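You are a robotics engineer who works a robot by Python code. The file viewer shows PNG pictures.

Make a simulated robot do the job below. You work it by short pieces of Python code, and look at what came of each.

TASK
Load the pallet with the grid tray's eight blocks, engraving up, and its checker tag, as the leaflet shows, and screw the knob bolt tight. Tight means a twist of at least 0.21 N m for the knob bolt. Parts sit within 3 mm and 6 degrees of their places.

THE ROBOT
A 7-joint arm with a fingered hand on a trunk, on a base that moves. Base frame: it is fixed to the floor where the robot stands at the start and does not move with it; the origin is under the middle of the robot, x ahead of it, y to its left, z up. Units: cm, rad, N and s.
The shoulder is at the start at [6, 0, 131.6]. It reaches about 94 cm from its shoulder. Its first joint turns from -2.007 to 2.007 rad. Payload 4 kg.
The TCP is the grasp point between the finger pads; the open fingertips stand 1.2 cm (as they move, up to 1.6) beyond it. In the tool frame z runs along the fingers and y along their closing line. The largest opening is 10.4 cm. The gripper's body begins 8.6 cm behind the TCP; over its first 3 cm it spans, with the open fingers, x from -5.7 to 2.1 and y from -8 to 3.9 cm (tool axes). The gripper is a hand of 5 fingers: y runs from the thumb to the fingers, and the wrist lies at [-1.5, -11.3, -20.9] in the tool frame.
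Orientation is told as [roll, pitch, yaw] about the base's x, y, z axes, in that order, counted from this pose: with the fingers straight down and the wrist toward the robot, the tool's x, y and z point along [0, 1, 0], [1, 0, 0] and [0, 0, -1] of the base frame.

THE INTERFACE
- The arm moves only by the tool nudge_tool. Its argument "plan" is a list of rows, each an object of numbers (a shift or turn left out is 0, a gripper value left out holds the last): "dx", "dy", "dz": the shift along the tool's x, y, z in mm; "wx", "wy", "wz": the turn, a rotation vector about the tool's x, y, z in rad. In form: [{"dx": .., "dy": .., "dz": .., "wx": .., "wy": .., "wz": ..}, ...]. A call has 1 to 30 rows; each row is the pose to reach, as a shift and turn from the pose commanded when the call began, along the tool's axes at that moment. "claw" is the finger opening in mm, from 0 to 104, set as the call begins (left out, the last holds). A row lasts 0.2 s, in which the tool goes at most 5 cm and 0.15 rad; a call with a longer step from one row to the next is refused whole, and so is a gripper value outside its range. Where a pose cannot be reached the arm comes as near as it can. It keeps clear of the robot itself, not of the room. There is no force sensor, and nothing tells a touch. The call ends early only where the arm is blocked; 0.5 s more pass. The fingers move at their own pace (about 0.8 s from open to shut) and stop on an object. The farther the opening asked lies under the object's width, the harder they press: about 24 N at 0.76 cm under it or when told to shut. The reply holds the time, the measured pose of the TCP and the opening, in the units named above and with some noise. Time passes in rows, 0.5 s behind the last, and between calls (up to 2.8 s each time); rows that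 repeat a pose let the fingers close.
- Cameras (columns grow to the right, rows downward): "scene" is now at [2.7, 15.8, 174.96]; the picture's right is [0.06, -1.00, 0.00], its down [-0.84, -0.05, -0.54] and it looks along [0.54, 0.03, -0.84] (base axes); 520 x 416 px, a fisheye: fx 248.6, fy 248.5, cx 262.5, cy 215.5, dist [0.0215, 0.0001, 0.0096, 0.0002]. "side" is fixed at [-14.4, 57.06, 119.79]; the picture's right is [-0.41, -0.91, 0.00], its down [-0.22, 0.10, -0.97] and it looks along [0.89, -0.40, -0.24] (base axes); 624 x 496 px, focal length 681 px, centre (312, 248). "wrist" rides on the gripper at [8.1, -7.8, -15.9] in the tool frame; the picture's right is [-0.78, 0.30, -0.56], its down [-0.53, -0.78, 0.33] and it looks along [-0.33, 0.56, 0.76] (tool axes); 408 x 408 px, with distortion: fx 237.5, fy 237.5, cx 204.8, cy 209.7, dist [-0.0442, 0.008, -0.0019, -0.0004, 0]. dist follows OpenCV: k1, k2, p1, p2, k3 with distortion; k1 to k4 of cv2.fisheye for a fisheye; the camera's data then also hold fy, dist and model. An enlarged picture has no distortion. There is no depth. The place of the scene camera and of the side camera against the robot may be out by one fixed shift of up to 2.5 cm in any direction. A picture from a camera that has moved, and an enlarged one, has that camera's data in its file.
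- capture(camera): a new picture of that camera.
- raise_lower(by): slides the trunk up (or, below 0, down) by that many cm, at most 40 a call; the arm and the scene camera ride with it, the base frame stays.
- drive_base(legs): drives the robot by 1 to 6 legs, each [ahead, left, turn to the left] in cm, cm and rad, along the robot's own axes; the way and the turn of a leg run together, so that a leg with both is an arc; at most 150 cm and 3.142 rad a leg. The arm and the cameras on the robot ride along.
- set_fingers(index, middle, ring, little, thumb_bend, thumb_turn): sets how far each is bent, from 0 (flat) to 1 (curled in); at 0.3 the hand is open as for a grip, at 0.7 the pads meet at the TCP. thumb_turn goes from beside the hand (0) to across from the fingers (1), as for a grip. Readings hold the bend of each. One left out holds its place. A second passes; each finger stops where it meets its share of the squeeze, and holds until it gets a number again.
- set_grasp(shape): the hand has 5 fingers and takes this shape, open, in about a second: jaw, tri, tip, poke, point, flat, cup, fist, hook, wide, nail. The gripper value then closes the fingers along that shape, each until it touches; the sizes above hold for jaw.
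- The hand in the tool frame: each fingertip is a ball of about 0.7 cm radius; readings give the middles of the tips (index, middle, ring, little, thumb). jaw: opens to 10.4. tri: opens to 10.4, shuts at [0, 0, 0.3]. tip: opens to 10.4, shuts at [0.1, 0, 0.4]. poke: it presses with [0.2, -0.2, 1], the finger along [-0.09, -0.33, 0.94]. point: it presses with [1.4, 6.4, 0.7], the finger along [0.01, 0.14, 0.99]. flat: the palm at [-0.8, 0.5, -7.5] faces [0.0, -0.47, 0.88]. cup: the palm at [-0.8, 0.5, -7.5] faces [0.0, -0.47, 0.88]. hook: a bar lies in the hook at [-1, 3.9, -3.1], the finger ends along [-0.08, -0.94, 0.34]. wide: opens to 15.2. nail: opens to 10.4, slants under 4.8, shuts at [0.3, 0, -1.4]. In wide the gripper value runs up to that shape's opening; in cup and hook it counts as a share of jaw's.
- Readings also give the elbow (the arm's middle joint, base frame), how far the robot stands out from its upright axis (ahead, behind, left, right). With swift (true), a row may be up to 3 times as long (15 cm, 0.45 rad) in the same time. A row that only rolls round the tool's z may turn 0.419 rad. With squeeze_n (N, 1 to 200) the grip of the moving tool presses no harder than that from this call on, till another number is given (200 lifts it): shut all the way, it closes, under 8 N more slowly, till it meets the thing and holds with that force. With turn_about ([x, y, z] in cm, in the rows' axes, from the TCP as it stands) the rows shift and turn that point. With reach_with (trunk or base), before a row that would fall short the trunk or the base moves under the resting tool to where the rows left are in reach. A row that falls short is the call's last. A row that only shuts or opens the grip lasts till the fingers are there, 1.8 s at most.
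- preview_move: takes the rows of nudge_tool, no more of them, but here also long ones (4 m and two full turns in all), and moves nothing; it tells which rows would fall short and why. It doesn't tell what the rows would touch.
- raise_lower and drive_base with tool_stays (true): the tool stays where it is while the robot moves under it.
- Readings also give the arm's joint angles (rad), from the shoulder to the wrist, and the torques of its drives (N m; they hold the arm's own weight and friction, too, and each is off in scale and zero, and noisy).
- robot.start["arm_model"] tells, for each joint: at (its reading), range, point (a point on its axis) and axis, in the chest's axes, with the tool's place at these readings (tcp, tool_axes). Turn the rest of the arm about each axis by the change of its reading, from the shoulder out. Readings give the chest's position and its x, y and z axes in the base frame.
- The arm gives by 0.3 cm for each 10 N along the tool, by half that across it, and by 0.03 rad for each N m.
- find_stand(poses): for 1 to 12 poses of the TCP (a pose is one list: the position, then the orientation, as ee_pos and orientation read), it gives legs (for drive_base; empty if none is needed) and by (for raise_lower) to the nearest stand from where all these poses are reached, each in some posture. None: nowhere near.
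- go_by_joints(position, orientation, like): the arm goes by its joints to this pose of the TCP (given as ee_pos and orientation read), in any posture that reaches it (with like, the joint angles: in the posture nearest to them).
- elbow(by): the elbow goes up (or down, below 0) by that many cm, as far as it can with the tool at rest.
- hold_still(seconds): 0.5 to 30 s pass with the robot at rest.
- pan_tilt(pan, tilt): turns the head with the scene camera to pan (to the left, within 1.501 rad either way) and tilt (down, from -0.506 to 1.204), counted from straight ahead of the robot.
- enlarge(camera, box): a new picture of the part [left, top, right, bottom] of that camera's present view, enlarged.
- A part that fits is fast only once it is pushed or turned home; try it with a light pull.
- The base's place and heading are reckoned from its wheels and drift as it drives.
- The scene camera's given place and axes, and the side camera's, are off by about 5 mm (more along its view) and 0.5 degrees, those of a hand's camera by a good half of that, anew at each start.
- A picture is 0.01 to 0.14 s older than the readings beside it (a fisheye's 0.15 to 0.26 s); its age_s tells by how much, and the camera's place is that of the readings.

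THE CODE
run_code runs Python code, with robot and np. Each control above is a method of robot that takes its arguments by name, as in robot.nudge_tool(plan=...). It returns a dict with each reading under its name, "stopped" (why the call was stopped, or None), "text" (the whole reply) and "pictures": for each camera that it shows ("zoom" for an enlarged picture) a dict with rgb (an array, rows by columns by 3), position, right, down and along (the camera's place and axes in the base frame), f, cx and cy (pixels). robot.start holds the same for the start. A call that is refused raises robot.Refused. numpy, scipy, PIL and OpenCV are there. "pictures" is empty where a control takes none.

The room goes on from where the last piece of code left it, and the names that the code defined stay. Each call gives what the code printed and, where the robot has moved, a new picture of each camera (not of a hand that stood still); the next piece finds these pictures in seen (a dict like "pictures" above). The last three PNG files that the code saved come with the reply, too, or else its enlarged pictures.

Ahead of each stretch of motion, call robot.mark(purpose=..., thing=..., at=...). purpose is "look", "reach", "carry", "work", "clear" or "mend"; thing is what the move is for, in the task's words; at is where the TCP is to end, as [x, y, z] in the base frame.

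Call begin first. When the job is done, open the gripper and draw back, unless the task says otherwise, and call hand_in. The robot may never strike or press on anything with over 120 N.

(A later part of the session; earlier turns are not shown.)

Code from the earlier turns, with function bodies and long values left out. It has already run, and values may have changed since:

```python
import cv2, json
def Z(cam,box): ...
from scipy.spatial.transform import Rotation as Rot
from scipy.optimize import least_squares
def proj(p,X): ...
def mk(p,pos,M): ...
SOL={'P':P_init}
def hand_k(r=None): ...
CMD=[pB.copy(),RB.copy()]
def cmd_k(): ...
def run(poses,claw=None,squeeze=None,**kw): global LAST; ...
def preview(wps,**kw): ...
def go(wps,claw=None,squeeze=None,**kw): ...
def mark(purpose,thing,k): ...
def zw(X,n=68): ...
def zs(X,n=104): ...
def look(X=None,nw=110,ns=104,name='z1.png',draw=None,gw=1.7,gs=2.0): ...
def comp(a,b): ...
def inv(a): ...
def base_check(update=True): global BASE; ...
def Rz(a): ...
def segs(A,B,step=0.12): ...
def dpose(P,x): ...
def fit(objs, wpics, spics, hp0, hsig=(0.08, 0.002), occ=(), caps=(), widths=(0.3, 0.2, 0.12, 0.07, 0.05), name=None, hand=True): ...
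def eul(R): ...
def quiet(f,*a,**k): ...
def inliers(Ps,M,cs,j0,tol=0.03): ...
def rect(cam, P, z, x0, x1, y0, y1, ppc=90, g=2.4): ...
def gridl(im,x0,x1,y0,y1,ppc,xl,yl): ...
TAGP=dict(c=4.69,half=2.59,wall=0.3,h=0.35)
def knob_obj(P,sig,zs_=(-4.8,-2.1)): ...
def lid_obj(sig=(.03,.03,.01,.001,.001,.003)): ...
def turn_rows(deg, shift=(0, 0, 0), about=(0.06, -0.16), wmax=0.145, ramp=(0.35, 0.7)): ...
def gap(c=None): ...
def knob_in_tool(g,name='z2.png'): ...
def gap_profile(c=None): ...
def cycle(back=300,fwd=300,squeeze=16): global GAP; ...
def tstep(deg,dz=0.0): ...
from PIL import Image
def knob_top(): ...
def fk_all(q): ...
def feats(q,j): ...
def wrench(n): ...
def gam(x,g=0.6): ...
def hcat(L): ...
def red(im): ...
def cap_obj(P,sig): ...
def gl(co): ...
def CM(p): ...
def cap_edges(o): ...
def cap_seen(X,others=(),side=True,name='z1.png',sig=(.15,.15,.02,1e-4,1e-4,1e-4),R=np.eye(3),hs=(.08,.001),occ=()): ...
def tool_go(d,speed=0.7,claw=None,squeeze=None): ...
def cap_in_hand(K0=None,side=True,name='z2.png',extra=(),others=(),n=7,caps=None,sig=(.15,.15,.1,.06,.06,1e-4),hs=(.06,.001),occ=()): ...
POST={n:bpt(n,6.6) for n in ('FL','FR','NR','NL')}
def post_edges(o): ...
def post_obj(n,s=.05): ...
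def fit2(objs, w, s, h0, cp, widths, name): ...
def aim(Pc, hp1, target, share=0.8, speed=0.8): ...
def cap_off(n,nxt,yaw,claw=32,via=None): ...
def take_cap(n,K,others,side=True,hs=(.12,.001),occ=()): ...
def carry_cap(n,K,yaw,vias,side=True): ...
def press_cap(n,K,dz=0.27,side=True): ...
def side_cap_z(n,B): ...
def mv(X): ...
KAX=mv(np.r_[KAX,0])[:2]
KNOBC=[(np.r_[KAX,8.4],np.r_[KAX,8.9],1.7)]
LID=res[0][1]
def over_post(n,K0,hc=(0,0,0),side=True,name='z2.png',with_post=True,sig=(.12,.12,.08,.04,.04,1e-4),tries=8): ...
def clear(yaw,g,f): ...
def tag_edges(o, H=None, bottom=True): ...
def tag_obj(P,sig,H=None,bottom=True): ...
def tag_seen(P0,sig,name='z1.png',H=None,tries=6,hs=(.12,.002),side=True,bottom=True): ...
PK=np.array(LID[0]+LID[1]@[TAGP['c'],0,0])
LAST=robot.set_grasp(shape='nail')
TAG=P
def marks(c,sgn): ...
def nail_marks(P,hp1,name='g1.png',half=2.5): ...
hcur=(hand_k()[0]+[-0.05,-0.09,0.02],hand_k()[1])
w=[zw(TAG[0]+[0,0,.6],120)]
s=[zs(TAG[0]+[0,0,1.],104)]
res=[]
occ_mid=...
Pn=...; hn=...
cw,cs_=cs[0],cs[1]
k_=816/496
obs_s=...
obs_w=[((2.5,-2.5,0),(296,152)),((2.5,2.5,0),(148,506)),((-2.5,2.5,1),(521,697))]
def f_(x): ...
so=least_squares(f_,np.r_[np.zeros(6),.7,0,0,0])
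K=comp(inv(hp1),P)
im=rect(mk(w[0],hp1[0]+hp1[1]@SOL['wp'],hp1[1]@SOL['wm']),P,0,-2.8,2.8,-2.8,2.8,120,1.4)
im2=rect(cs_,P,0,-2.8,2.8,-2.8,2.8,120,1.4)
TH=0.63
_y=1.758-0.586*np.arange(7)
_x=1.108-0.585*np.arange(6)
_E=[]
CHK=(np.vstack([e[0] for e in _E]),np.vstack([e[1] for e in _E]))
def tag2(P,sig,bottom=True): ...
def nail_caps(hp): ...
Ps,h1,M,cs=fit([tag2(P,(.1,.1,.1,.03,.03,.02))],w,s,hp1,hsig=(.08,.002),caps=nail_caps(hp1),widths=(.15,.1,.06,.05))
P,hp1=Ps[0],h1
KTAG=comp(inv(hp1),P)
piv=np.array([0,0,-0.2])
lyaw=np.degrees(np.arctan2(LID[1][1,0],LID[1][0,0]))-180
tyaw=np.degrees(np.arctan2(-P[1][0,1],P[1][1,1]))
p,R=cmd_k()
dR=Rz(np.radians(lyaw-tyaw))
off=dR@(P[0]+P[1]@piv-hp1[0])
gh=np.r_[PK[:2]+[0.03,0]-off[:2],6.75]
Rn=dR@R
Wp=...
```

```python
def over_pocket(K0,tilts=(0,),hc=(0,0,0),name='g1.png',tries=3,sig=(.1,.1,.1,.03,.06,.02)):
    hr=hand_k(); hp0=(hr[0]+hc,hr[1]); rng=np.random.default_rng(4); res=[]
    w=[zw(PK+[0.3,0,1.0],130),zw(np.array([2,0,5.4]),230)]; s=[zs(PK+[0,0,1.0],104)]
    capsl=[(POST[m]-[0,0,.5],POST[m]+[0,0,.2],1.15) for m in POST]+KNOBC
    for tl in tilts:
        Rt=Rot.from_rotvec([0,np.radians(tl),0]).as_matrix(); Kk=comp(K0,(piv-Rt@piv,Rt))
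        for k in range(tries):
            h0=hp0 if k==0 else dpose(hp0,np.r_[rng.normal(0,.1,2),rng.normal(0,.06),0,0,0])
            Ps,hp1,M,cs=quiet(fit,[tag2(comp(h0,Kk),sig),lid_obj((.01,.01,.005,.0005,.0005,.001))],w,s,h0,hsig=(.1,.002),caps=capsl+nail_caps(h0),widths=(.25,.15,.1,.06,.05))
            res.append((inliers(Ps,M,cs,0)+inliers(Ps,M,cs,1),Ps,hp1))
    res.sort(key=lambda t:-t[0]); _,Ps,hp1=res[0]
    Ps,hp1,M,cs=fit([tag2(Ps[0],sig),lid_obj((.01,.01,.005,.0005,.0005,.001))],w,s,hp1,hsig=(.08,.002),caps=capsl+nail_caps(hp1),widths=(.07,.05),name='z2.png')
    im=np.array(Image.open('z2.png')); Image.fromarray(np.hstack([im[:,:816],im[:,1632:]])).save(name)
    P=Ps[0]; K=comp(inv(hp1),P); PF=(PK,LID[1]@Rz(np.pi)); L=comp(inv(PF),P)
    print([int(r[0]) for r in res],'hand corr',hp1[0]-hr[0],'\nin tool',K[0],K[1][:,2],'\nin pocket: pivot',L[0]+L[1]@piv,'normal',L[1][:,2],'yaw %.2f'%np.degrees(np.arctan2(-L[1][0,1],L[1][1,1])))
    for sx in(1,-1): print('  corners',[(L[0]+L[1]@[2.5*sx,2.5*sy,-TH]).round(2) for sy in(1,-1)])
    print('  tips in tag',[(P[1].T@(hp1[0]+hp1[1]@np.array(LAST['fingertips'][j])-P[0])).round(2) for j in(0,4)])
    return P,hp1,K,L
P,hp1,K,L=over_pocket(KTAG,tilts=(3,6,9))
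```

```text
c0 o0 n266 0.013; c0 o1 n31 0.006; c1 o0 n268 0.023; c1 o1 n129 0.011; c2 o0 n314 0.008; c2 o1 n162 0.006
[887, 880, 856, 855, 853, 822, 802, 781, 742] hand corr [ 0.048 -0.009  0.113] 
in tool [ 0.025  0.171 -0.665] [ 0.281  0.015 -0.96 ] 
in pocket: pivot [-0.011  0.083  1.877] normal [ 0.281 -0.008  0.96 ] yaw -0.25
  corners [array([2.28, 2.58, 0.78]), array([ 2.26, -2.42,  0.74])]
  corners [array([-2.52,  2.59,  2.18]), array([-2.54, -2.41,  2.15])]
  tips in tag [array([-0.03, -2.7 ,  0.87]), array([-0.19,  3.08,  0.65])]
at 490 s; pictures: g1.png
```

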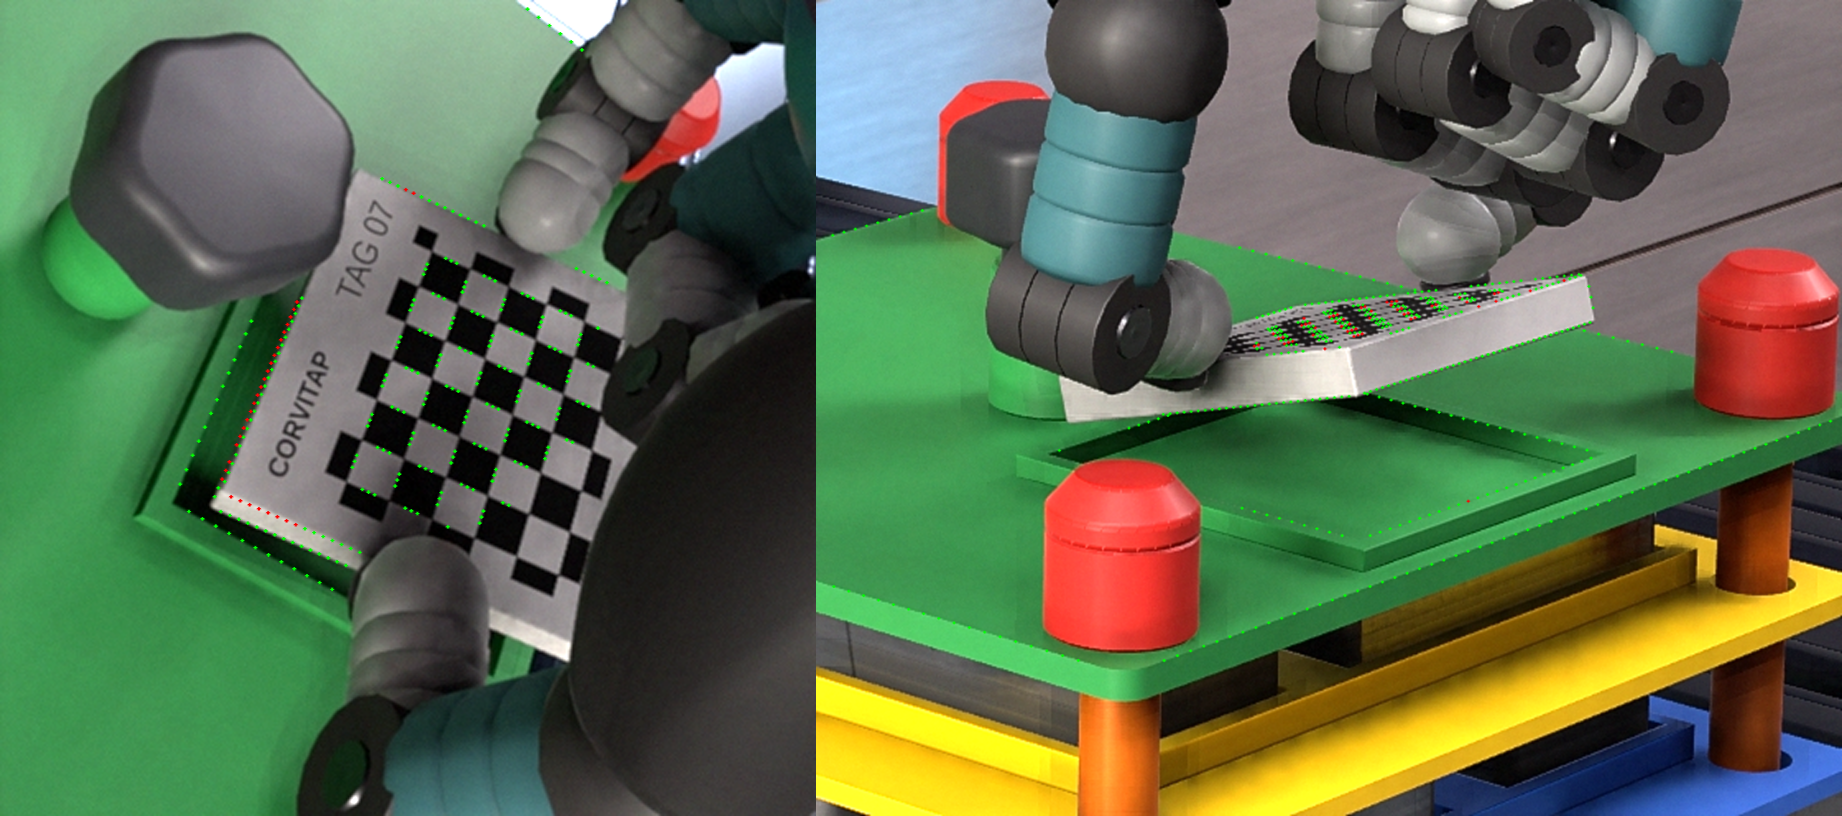

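```python
hc=hp1[0]-hand_k()[0]; pv=L[0]+L[1]@piv; p,R=cmd_k(); d=np.array([0.03-pv[0],-pv[1],0]); dR=Rz(np.radians(0.2))
go([(p+d+[0,0,-0.3],dR@R,0.3),(p+d+[0,0,-0.62],None,0.3)],blend=0)
P,hp1,K,L=over_pocket(K,tilts=(-3,0,2),hc=hc)
```

```text
t 491.4 tcp [-4.679  0.179  6.253] ypr [  0.26  -0.32 -90.25] err [0.   0.15 0.12] w 4.35 stop None q [-1.12  1.29 -1.03  1.83  0.6   0.76  1.53]
c0 o0 n259 0.013; c0 o1 n28 0.006; c1 o0 n259 0.023; c1 o1 n127 0.010; c2 o0 n297 0.006; c2 o1 n150 0.005
[881, 880, 879, 869, 868, 867, 858, 852, 686] hand corr [ 0.054 -0.02   0.024] 
in tool [ 0.029  0.168 -0.67 ] [ 0.281  0.014 -0.96 ] 
in pocket: pivot [ 0.129 -0.005  1.323] normal [ 0.28  -0.008  0.96 ] yaw -0.24
  corners [array([2.42, 2.49, 0.23]), array([ 2.4 , -2.51,  0.19])]
  corners [array([-2.38,  2.5 ,  1.63]), array([-2.4 , -2.5 ,  1.59])]
  tips in tag [array([-0.03, -2.7 ,  0.86]), array([-0.19,  3.08,  0.65])]
at 491 s; pictures: scene, wrist, side, g1.png
```

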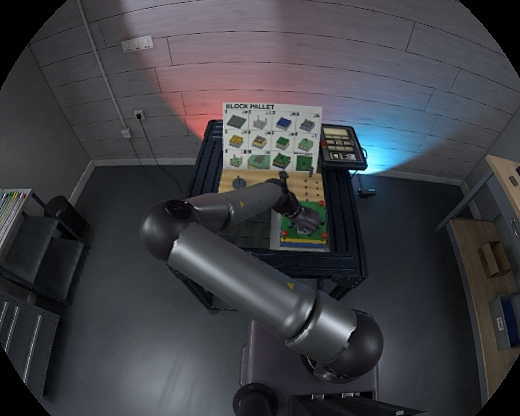

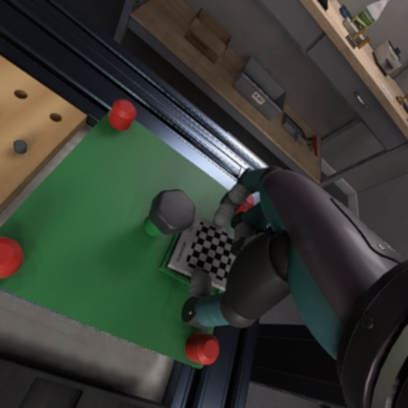

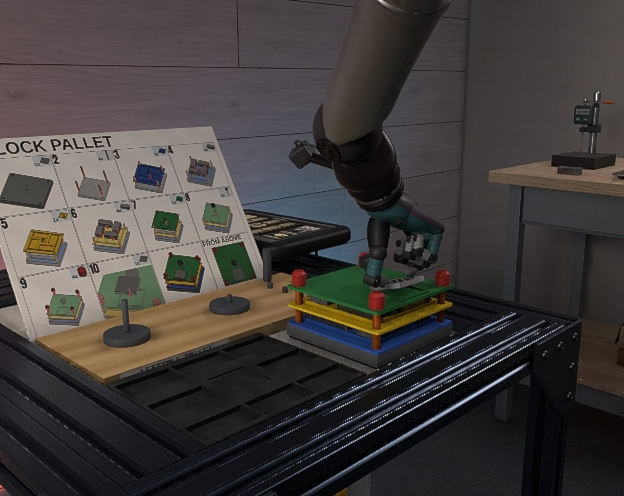

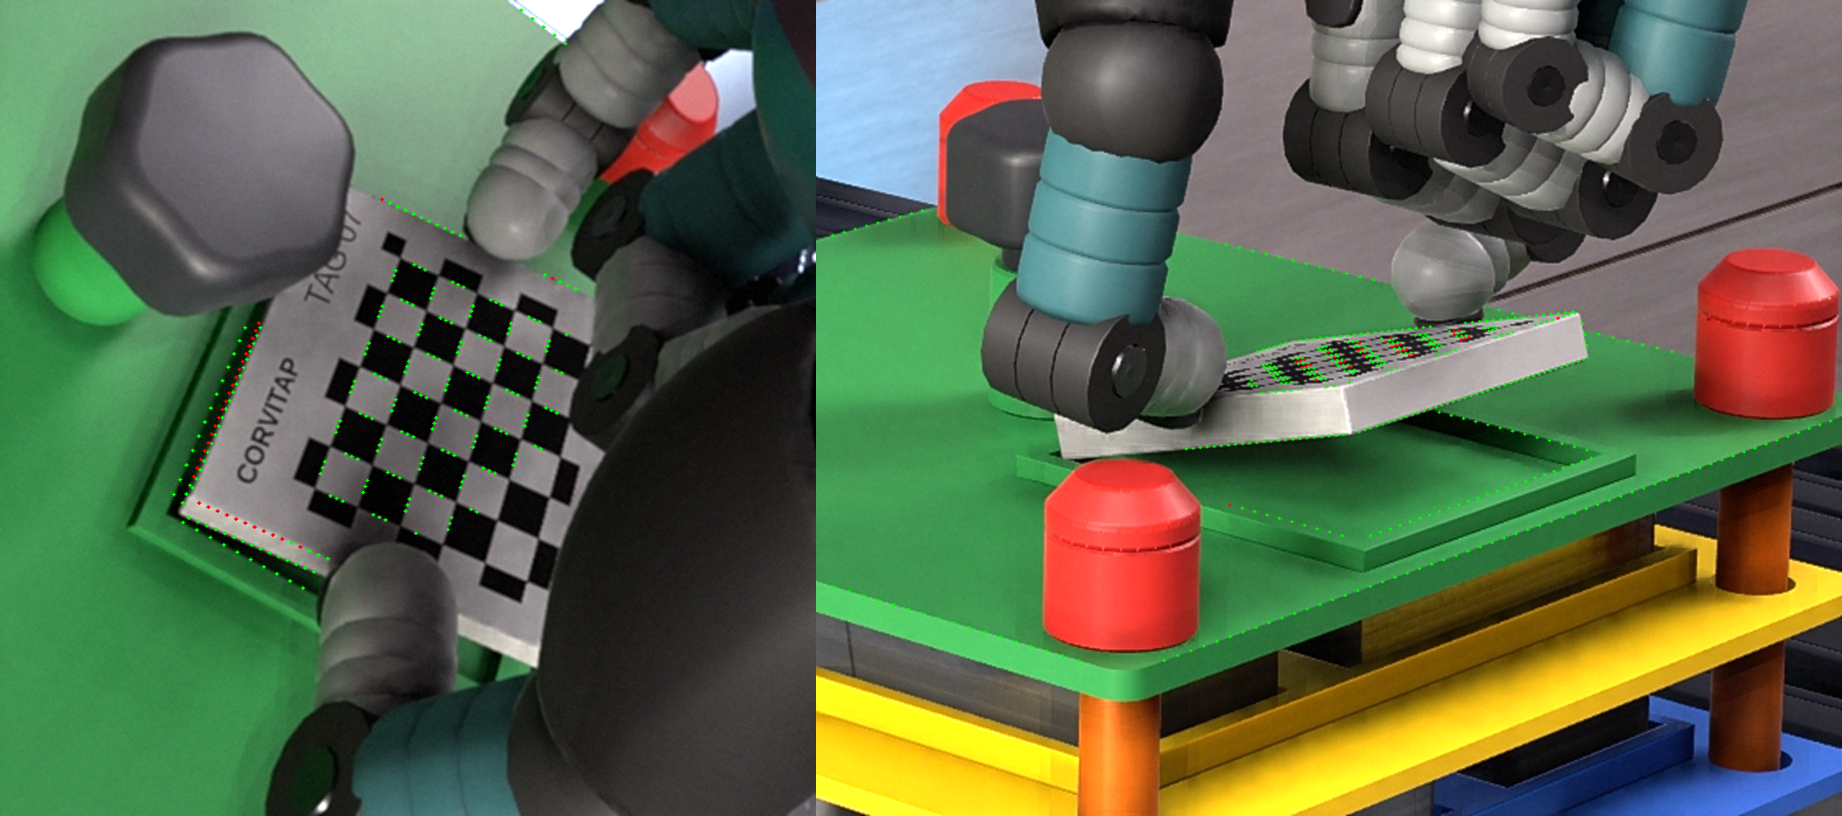

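```python
hc=hp1[0]-hand_k()[0]; pv=L[0]+L[1]@piv; p,R=cmd_k(); d=np.array([0.03-pv[0],-pv[1],0])
go([(p+d*0.6+[0,0,-0.3],None,0.25),(p+d+[0,0,0.47-pv[2]],None,0.25)],blend=0)
print(LAST['fingertips'],LAST['joint torques'])
P,hp1,K,L=over_pocket(K,tilts=(-16,-13,-10),hc=hc)
```

```text
t 492.5 tcp [-4.795  0.212  5.513] ypr [  0.26  -0.27 -90.31] err [-0.01  0.18  0.24] w 4.35 stop None q [-1.12  1.32 -1.02  1.83  0.63  0.76  1.52]
[[0.21, 2.88, -1.47], [-0.92, -0.25, -5.85], [-2.54, -0.43, -6.67], [-3.76, -0.49, -7.01], [0.06, -2.9, -1.38]] [-0.77, -15.19, -7.43, 0.7, -0.6, -0.08, 0.09]
c0 o0 n262 0.007; c0 o1 n24 0.000; c1 o0 n251 0.012; c1 o1 n122 0.011; c2 o0 n299 0.006; c2 o1 n133 0.005
[911, 894, 893, 893, 890, 888, 877, 786, 693] hand corr [ 0.018 -0.076 -0.053] 
in tool [ 0.009  0.183 -0.716] [ 0.039  0.015 -0.999] 
in pocket: pivot [ 0.005 -0.044  0.544] normal [ 0.038 -0.009  0.999] yaw -0.47
  corners [array([2.51, 2.44, 0.04]), array([ 2.47, -2.56, -0.  ])]
  corners [array([-2.49,  2.48,  0.23]), array([-2.53, -2.52,  0.19])]
  tips in tag [array([ 0.21, -2.68,  0.8 ]), array([-0.01,  3.09,  0.62])]
at 492 s; pictures: scene, wrist, side, g1.png
```

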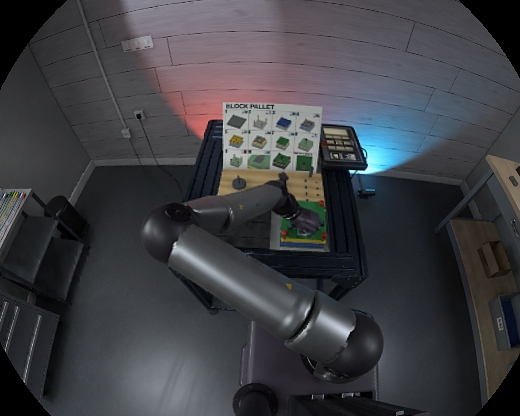

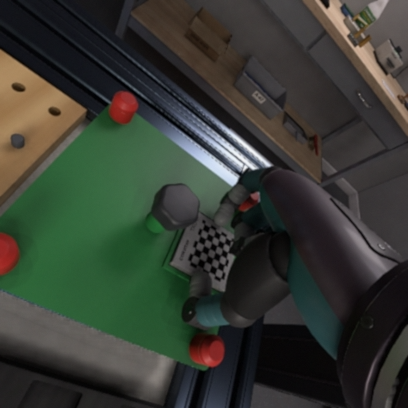

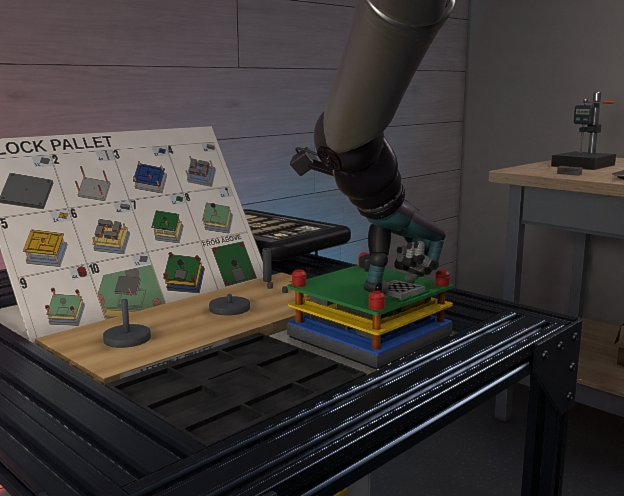

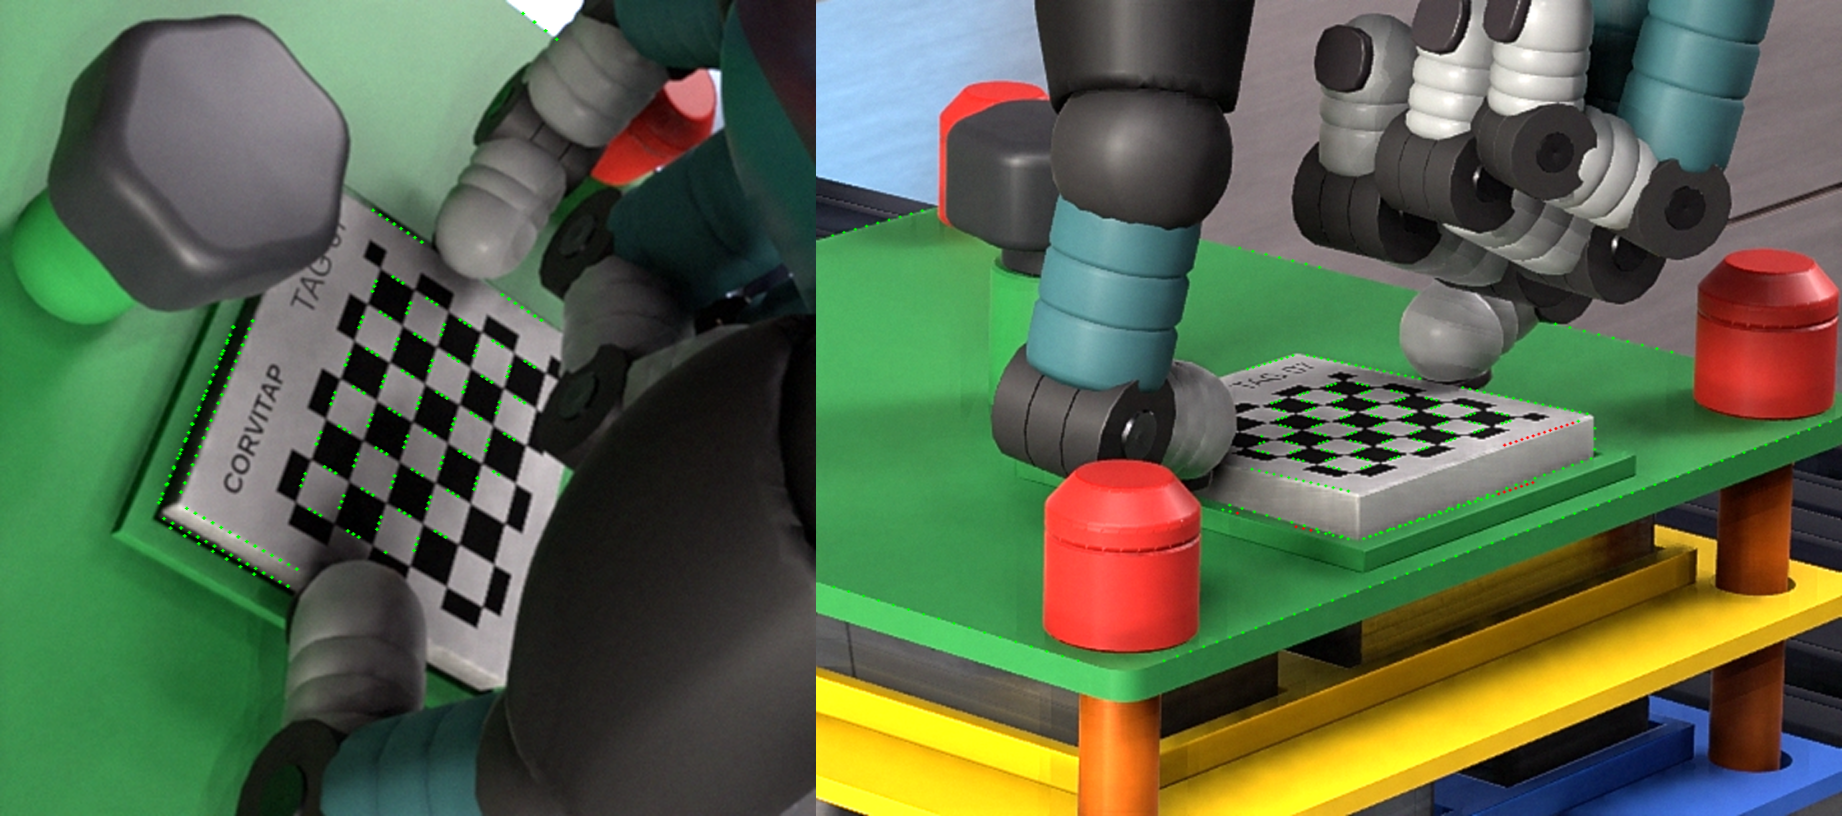

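```python
p,R=cmd_k(); mark('clear','checker tag',p+[0,0,11])
pb,Rb=CMD[0].copy(),CMD[1].copy(); up_=SOL['Rk']@[0,0,1.]
run([(pb+up_*z,Rb) for z in (0.1,0.4,1.3,3.0)],49)
go([(p+[0,0,11],None,2.5)],claw=80)
def final_tag():
    hr=hand_k(); rng=np.random.default_rng(4); res=[]
    w=[zw(PK+[0,0,.5],90),zw(np.array([0,0,5.4]),200)]; s=[zs(PK+[0,0,.5],104)]
    capsl=[(POST[m]-[0,0,.5],POST[m]+[0,0,.2],1.15) for m in POST]+KNOBC; PF=(PK,LID[1]@Rz(np.pi))
    for k in range(6):
        h0=hr if k==0 else dpose(hr,np.r_[rng.normal(0,.1,3),0,0,0])
        Ps,hp1,M,cs=quiet(fit,[tag2((PK+[0,0,TH],PF[1]),(.1,.1,.1,.03,.03,.02),False),lid_obj((.03,.03,.005,.0005,.0005,.003))],w,s,h0,hsig=(.1,.002),caps=capsl,widths=(.25,.15,.1,.06,.05))
        res.append((inliers(Ps,M,cs,0)+inliers(Ps,M,cs,1),Ps,hp1))
    res.sort(key=lambda t:-t[0]); _,Ps,hp1=res[0]; lid=Ps[1]
    L=comp(inv((lid[0]+lid[1]@[TAGP['c'],0,0],lid[1]@Rz(np.pi))),Ps[0])
    print([int(r[0]) for r in res],'lid',lid[0],np.degrees(np.arctan2(lid[1][1,0],lid[1][0,0])),'\ntag top in pocket',L[0],'normal',L[1][:,2],'yaw',np.degrees(np.arctan2(L[1][1,0],L[1][0,0])))
    return hp1
hpF=final_tag(); base_check(update=False)
look(np.array([-1,0,4.]),230,200,gw=1.7,gs=2.2)
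```

```text
t 494.3 tcp [-4.788  0.113  8.283] ypr [  0.26  -0.27 -90.25] err [-0.01  0.08  0.01] w 4.91 stop None q [-1.14  1.26 -1.07  1.85  0.59  0.79  1.5 ]
t 495.7 tcp [-4.704 -0.016 16.343] ypr [  0.26  -0.32 -90.36] err [ 0.08 -0.05  0.07] w 8.08 stop None q [-1.2   1.12 -1.22  1.88  0.48  0.92  1.46]
[1038, 1038, 1038, 1037, 1032, 1031] lid [-0.096 -0.073  5.434] 179.30039160356378 
tag top in pocket [-0.02   0.013  0.643] normal [0.003 0.002 1.   ] yaw 0.025426681060561385
base [-0.149 -0.055] -0.08 match [0.88, 0.81, 0.9] res 2.02
at 496 s; pictures: scene, wrist, side, z1.png
```

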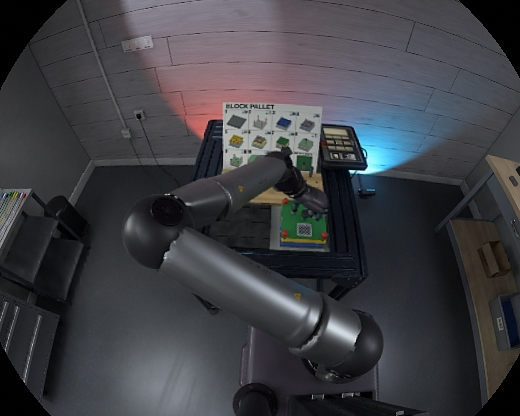

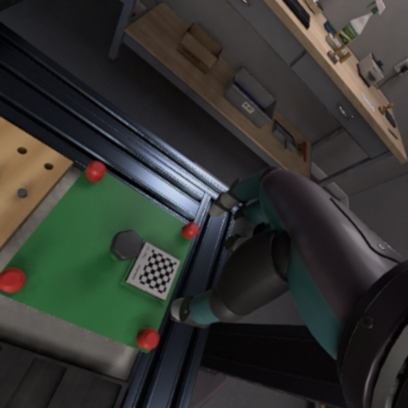

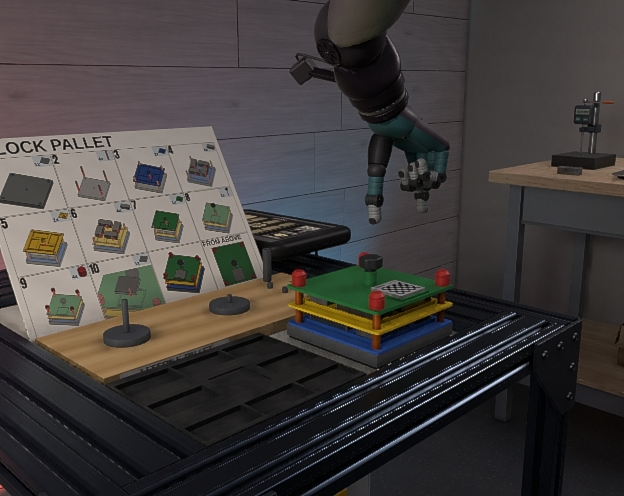

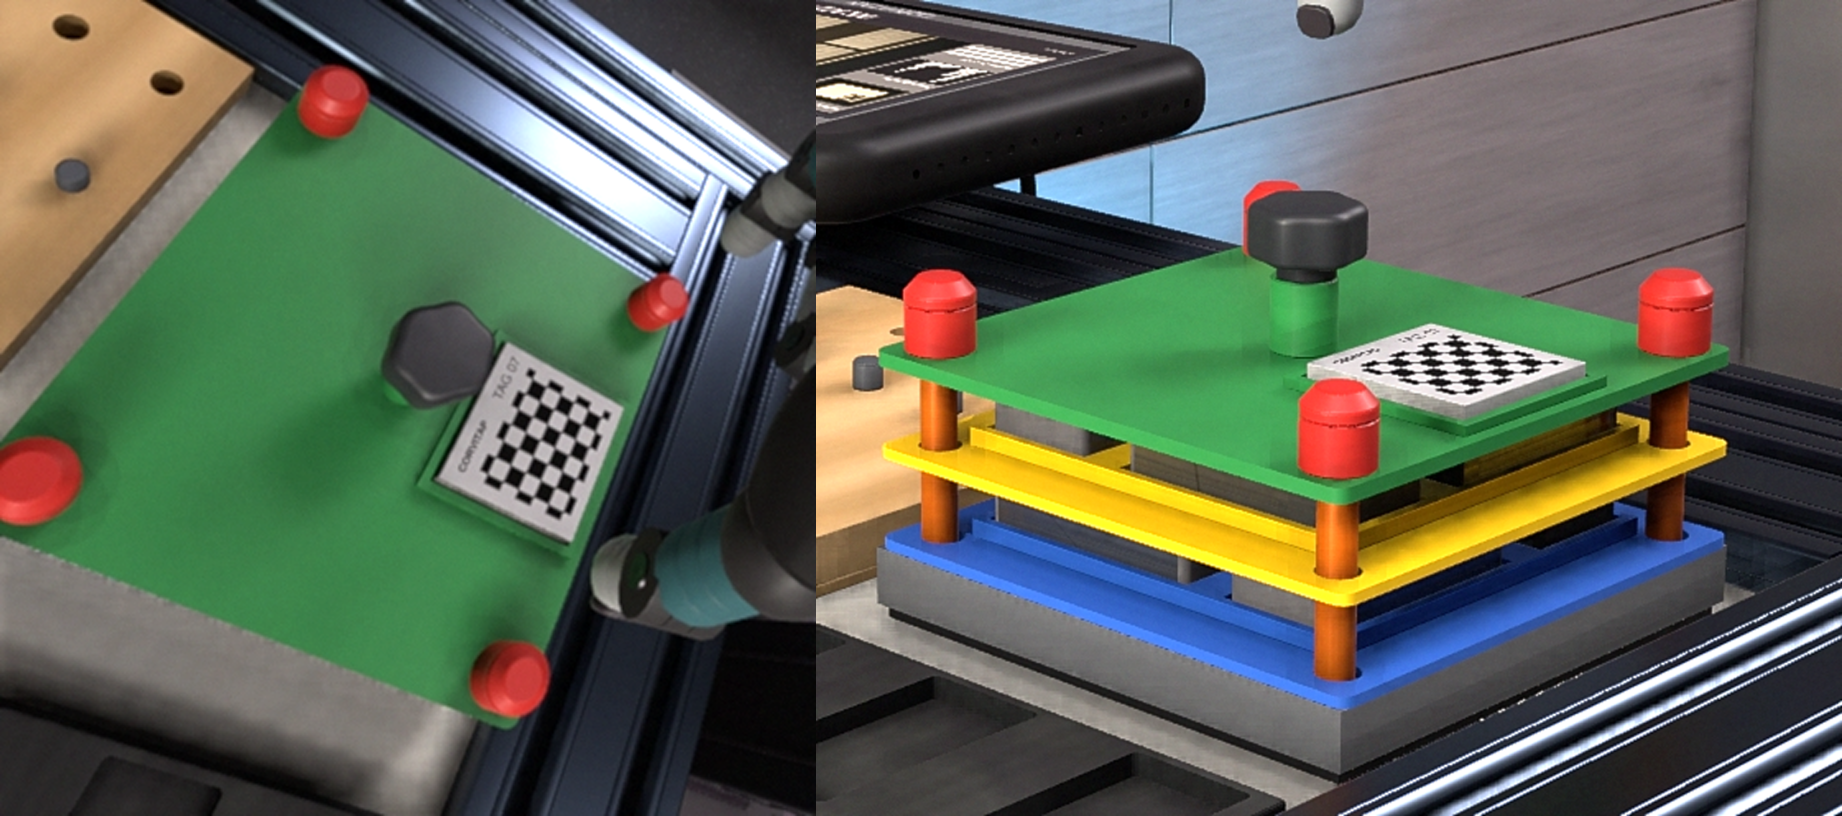

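```python
top=np.r_[KAX,9.39]; res=[]
w=[zw(top-[0,0,.7],68)]; s=[zs(top-[0,0,1],56)]
for y0 in (0,10,20,30,40,50):
    Ps,h1,M,cs=quiet(fit,[knob_obj((top,Rz(np.radians(y0+30))),(.08,.08,.08,1e-4,1e-4,.15),None)],w,s,hpF,hsig=(.03,.001),hand=False); res.append((inliers(Ps,M,cs,0),Ps[0]))
res.sort(key=lambda t:-t[0]); Pk=res[0][1]; print([int(r[0]) for r in res],'knob',Pk[0],'flats at %.1f (at the end of tightening 11.9, pallet turned -1.3 since)'%((np.degrees(np.arctan2(Pk[1][1,0],Pk[1][0,0]))-30)%60))
for n in POST:
    X=np.r_[POST[n][:2],5.48]
    Ps,h1,M,cs=quiet(fit,[cap_obj((X,np.eye(3)),(.06,.06,.1,.03,.03,1e-4))],[zw(X+[0,0,1],68)],[zs(X+[0,0,1],40)],hpF,hsig=(.02,.001),caps=KNOBC if n=='FR' else (),hand=False)
    print(n,Ps[0][0]-np.r_[POST[n][:2],5.434],'tilt %.1f'%np.degrees(np.arccos(Ps[0][1][2,2])),int(inliers(Ps,M,cs,0)))
s_=Z('scene',[200,150,345,266]); a=zs(np.array([0,0,3.]),180)
Image.fromarray(hcat([cv2.resize(gam(s_['rgb']),None,fx=1.6,fy=1.6,interpolation=cv2.INTER_CUBIC),cv2.resize(gam(a['rgb']),None,fx=1.5,fy=1.5,interpolation=cv2.INTER_CUBIC)])).save('g1.png')
```

```text
[111, 110, 110, 107, 105, 56] knob [-0.095 -0.12   9.409] flats at 11.5 (at the end of tightening 11.9, pallet turned -1.3 since)
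FL [ 0.081 -0.113  0.043] tilt 0.6 133
FR [ 0.016 -0.039  0.069] tilt 0.7 89
NR [-0.036 -0.023  0.037] tilt 0.7 146
NL [0.042 0.049 0.033] tilt 0.1 151
at 496 s; pictures: g1.png
```

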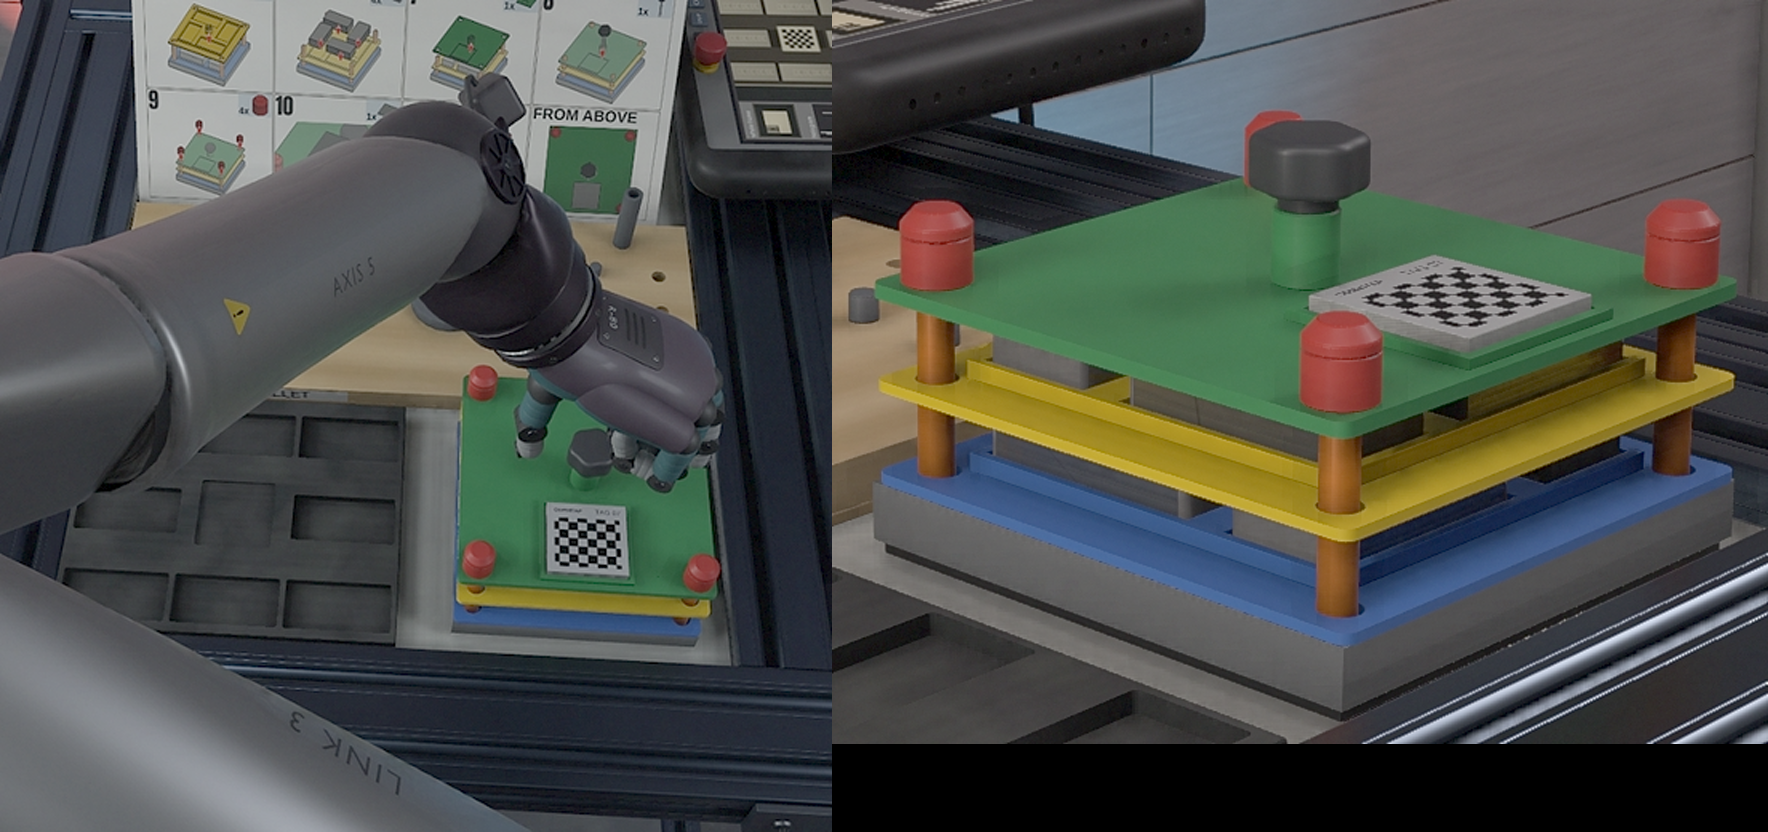

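```python
p,R=cmd_k(); g=p+[-3,0,9]; mark('clear','pallet',g)
Wp=[(g,None,3.0)]; preview(Wp); go(Wp,claw=100)
```

```text
5 rows every row is in reach
fingertips at the last pose, as now bent (base frame): [[57.5, 6.5, 111.5], [54.9, 10.9, 116.5], [53.3, 10.7, 117.4], [52.2, 10.4, 118.0], [54.2, 15.4, 111.5]]
t 497.1 tcp [-7.931 -0.085 25.194] ypr [  0.26  -0.32 -90.36] err [-0.15 -0.12 -0.08] w 9.61 stop None q [-1.37  0.97 -1.44  1.94  0.35  1.05  1.41]
at 497 s; pictures: scene, wrist, side
```

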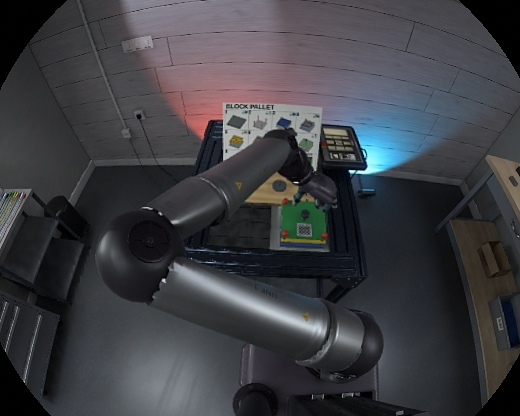

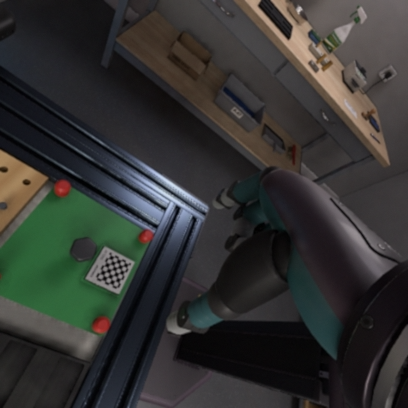

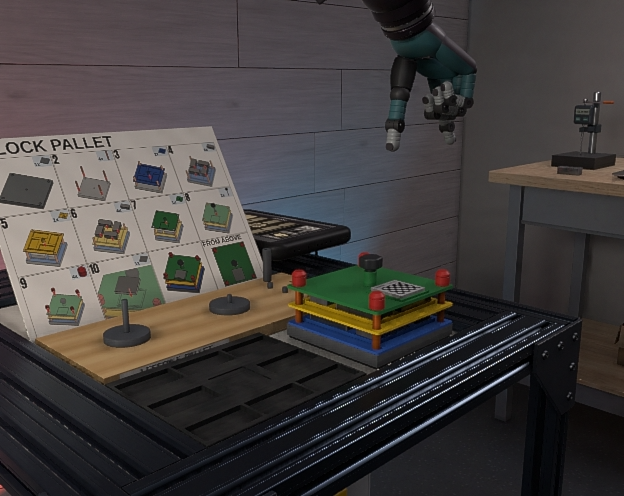

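Request:
hand_in()

```text
Handed in.
```

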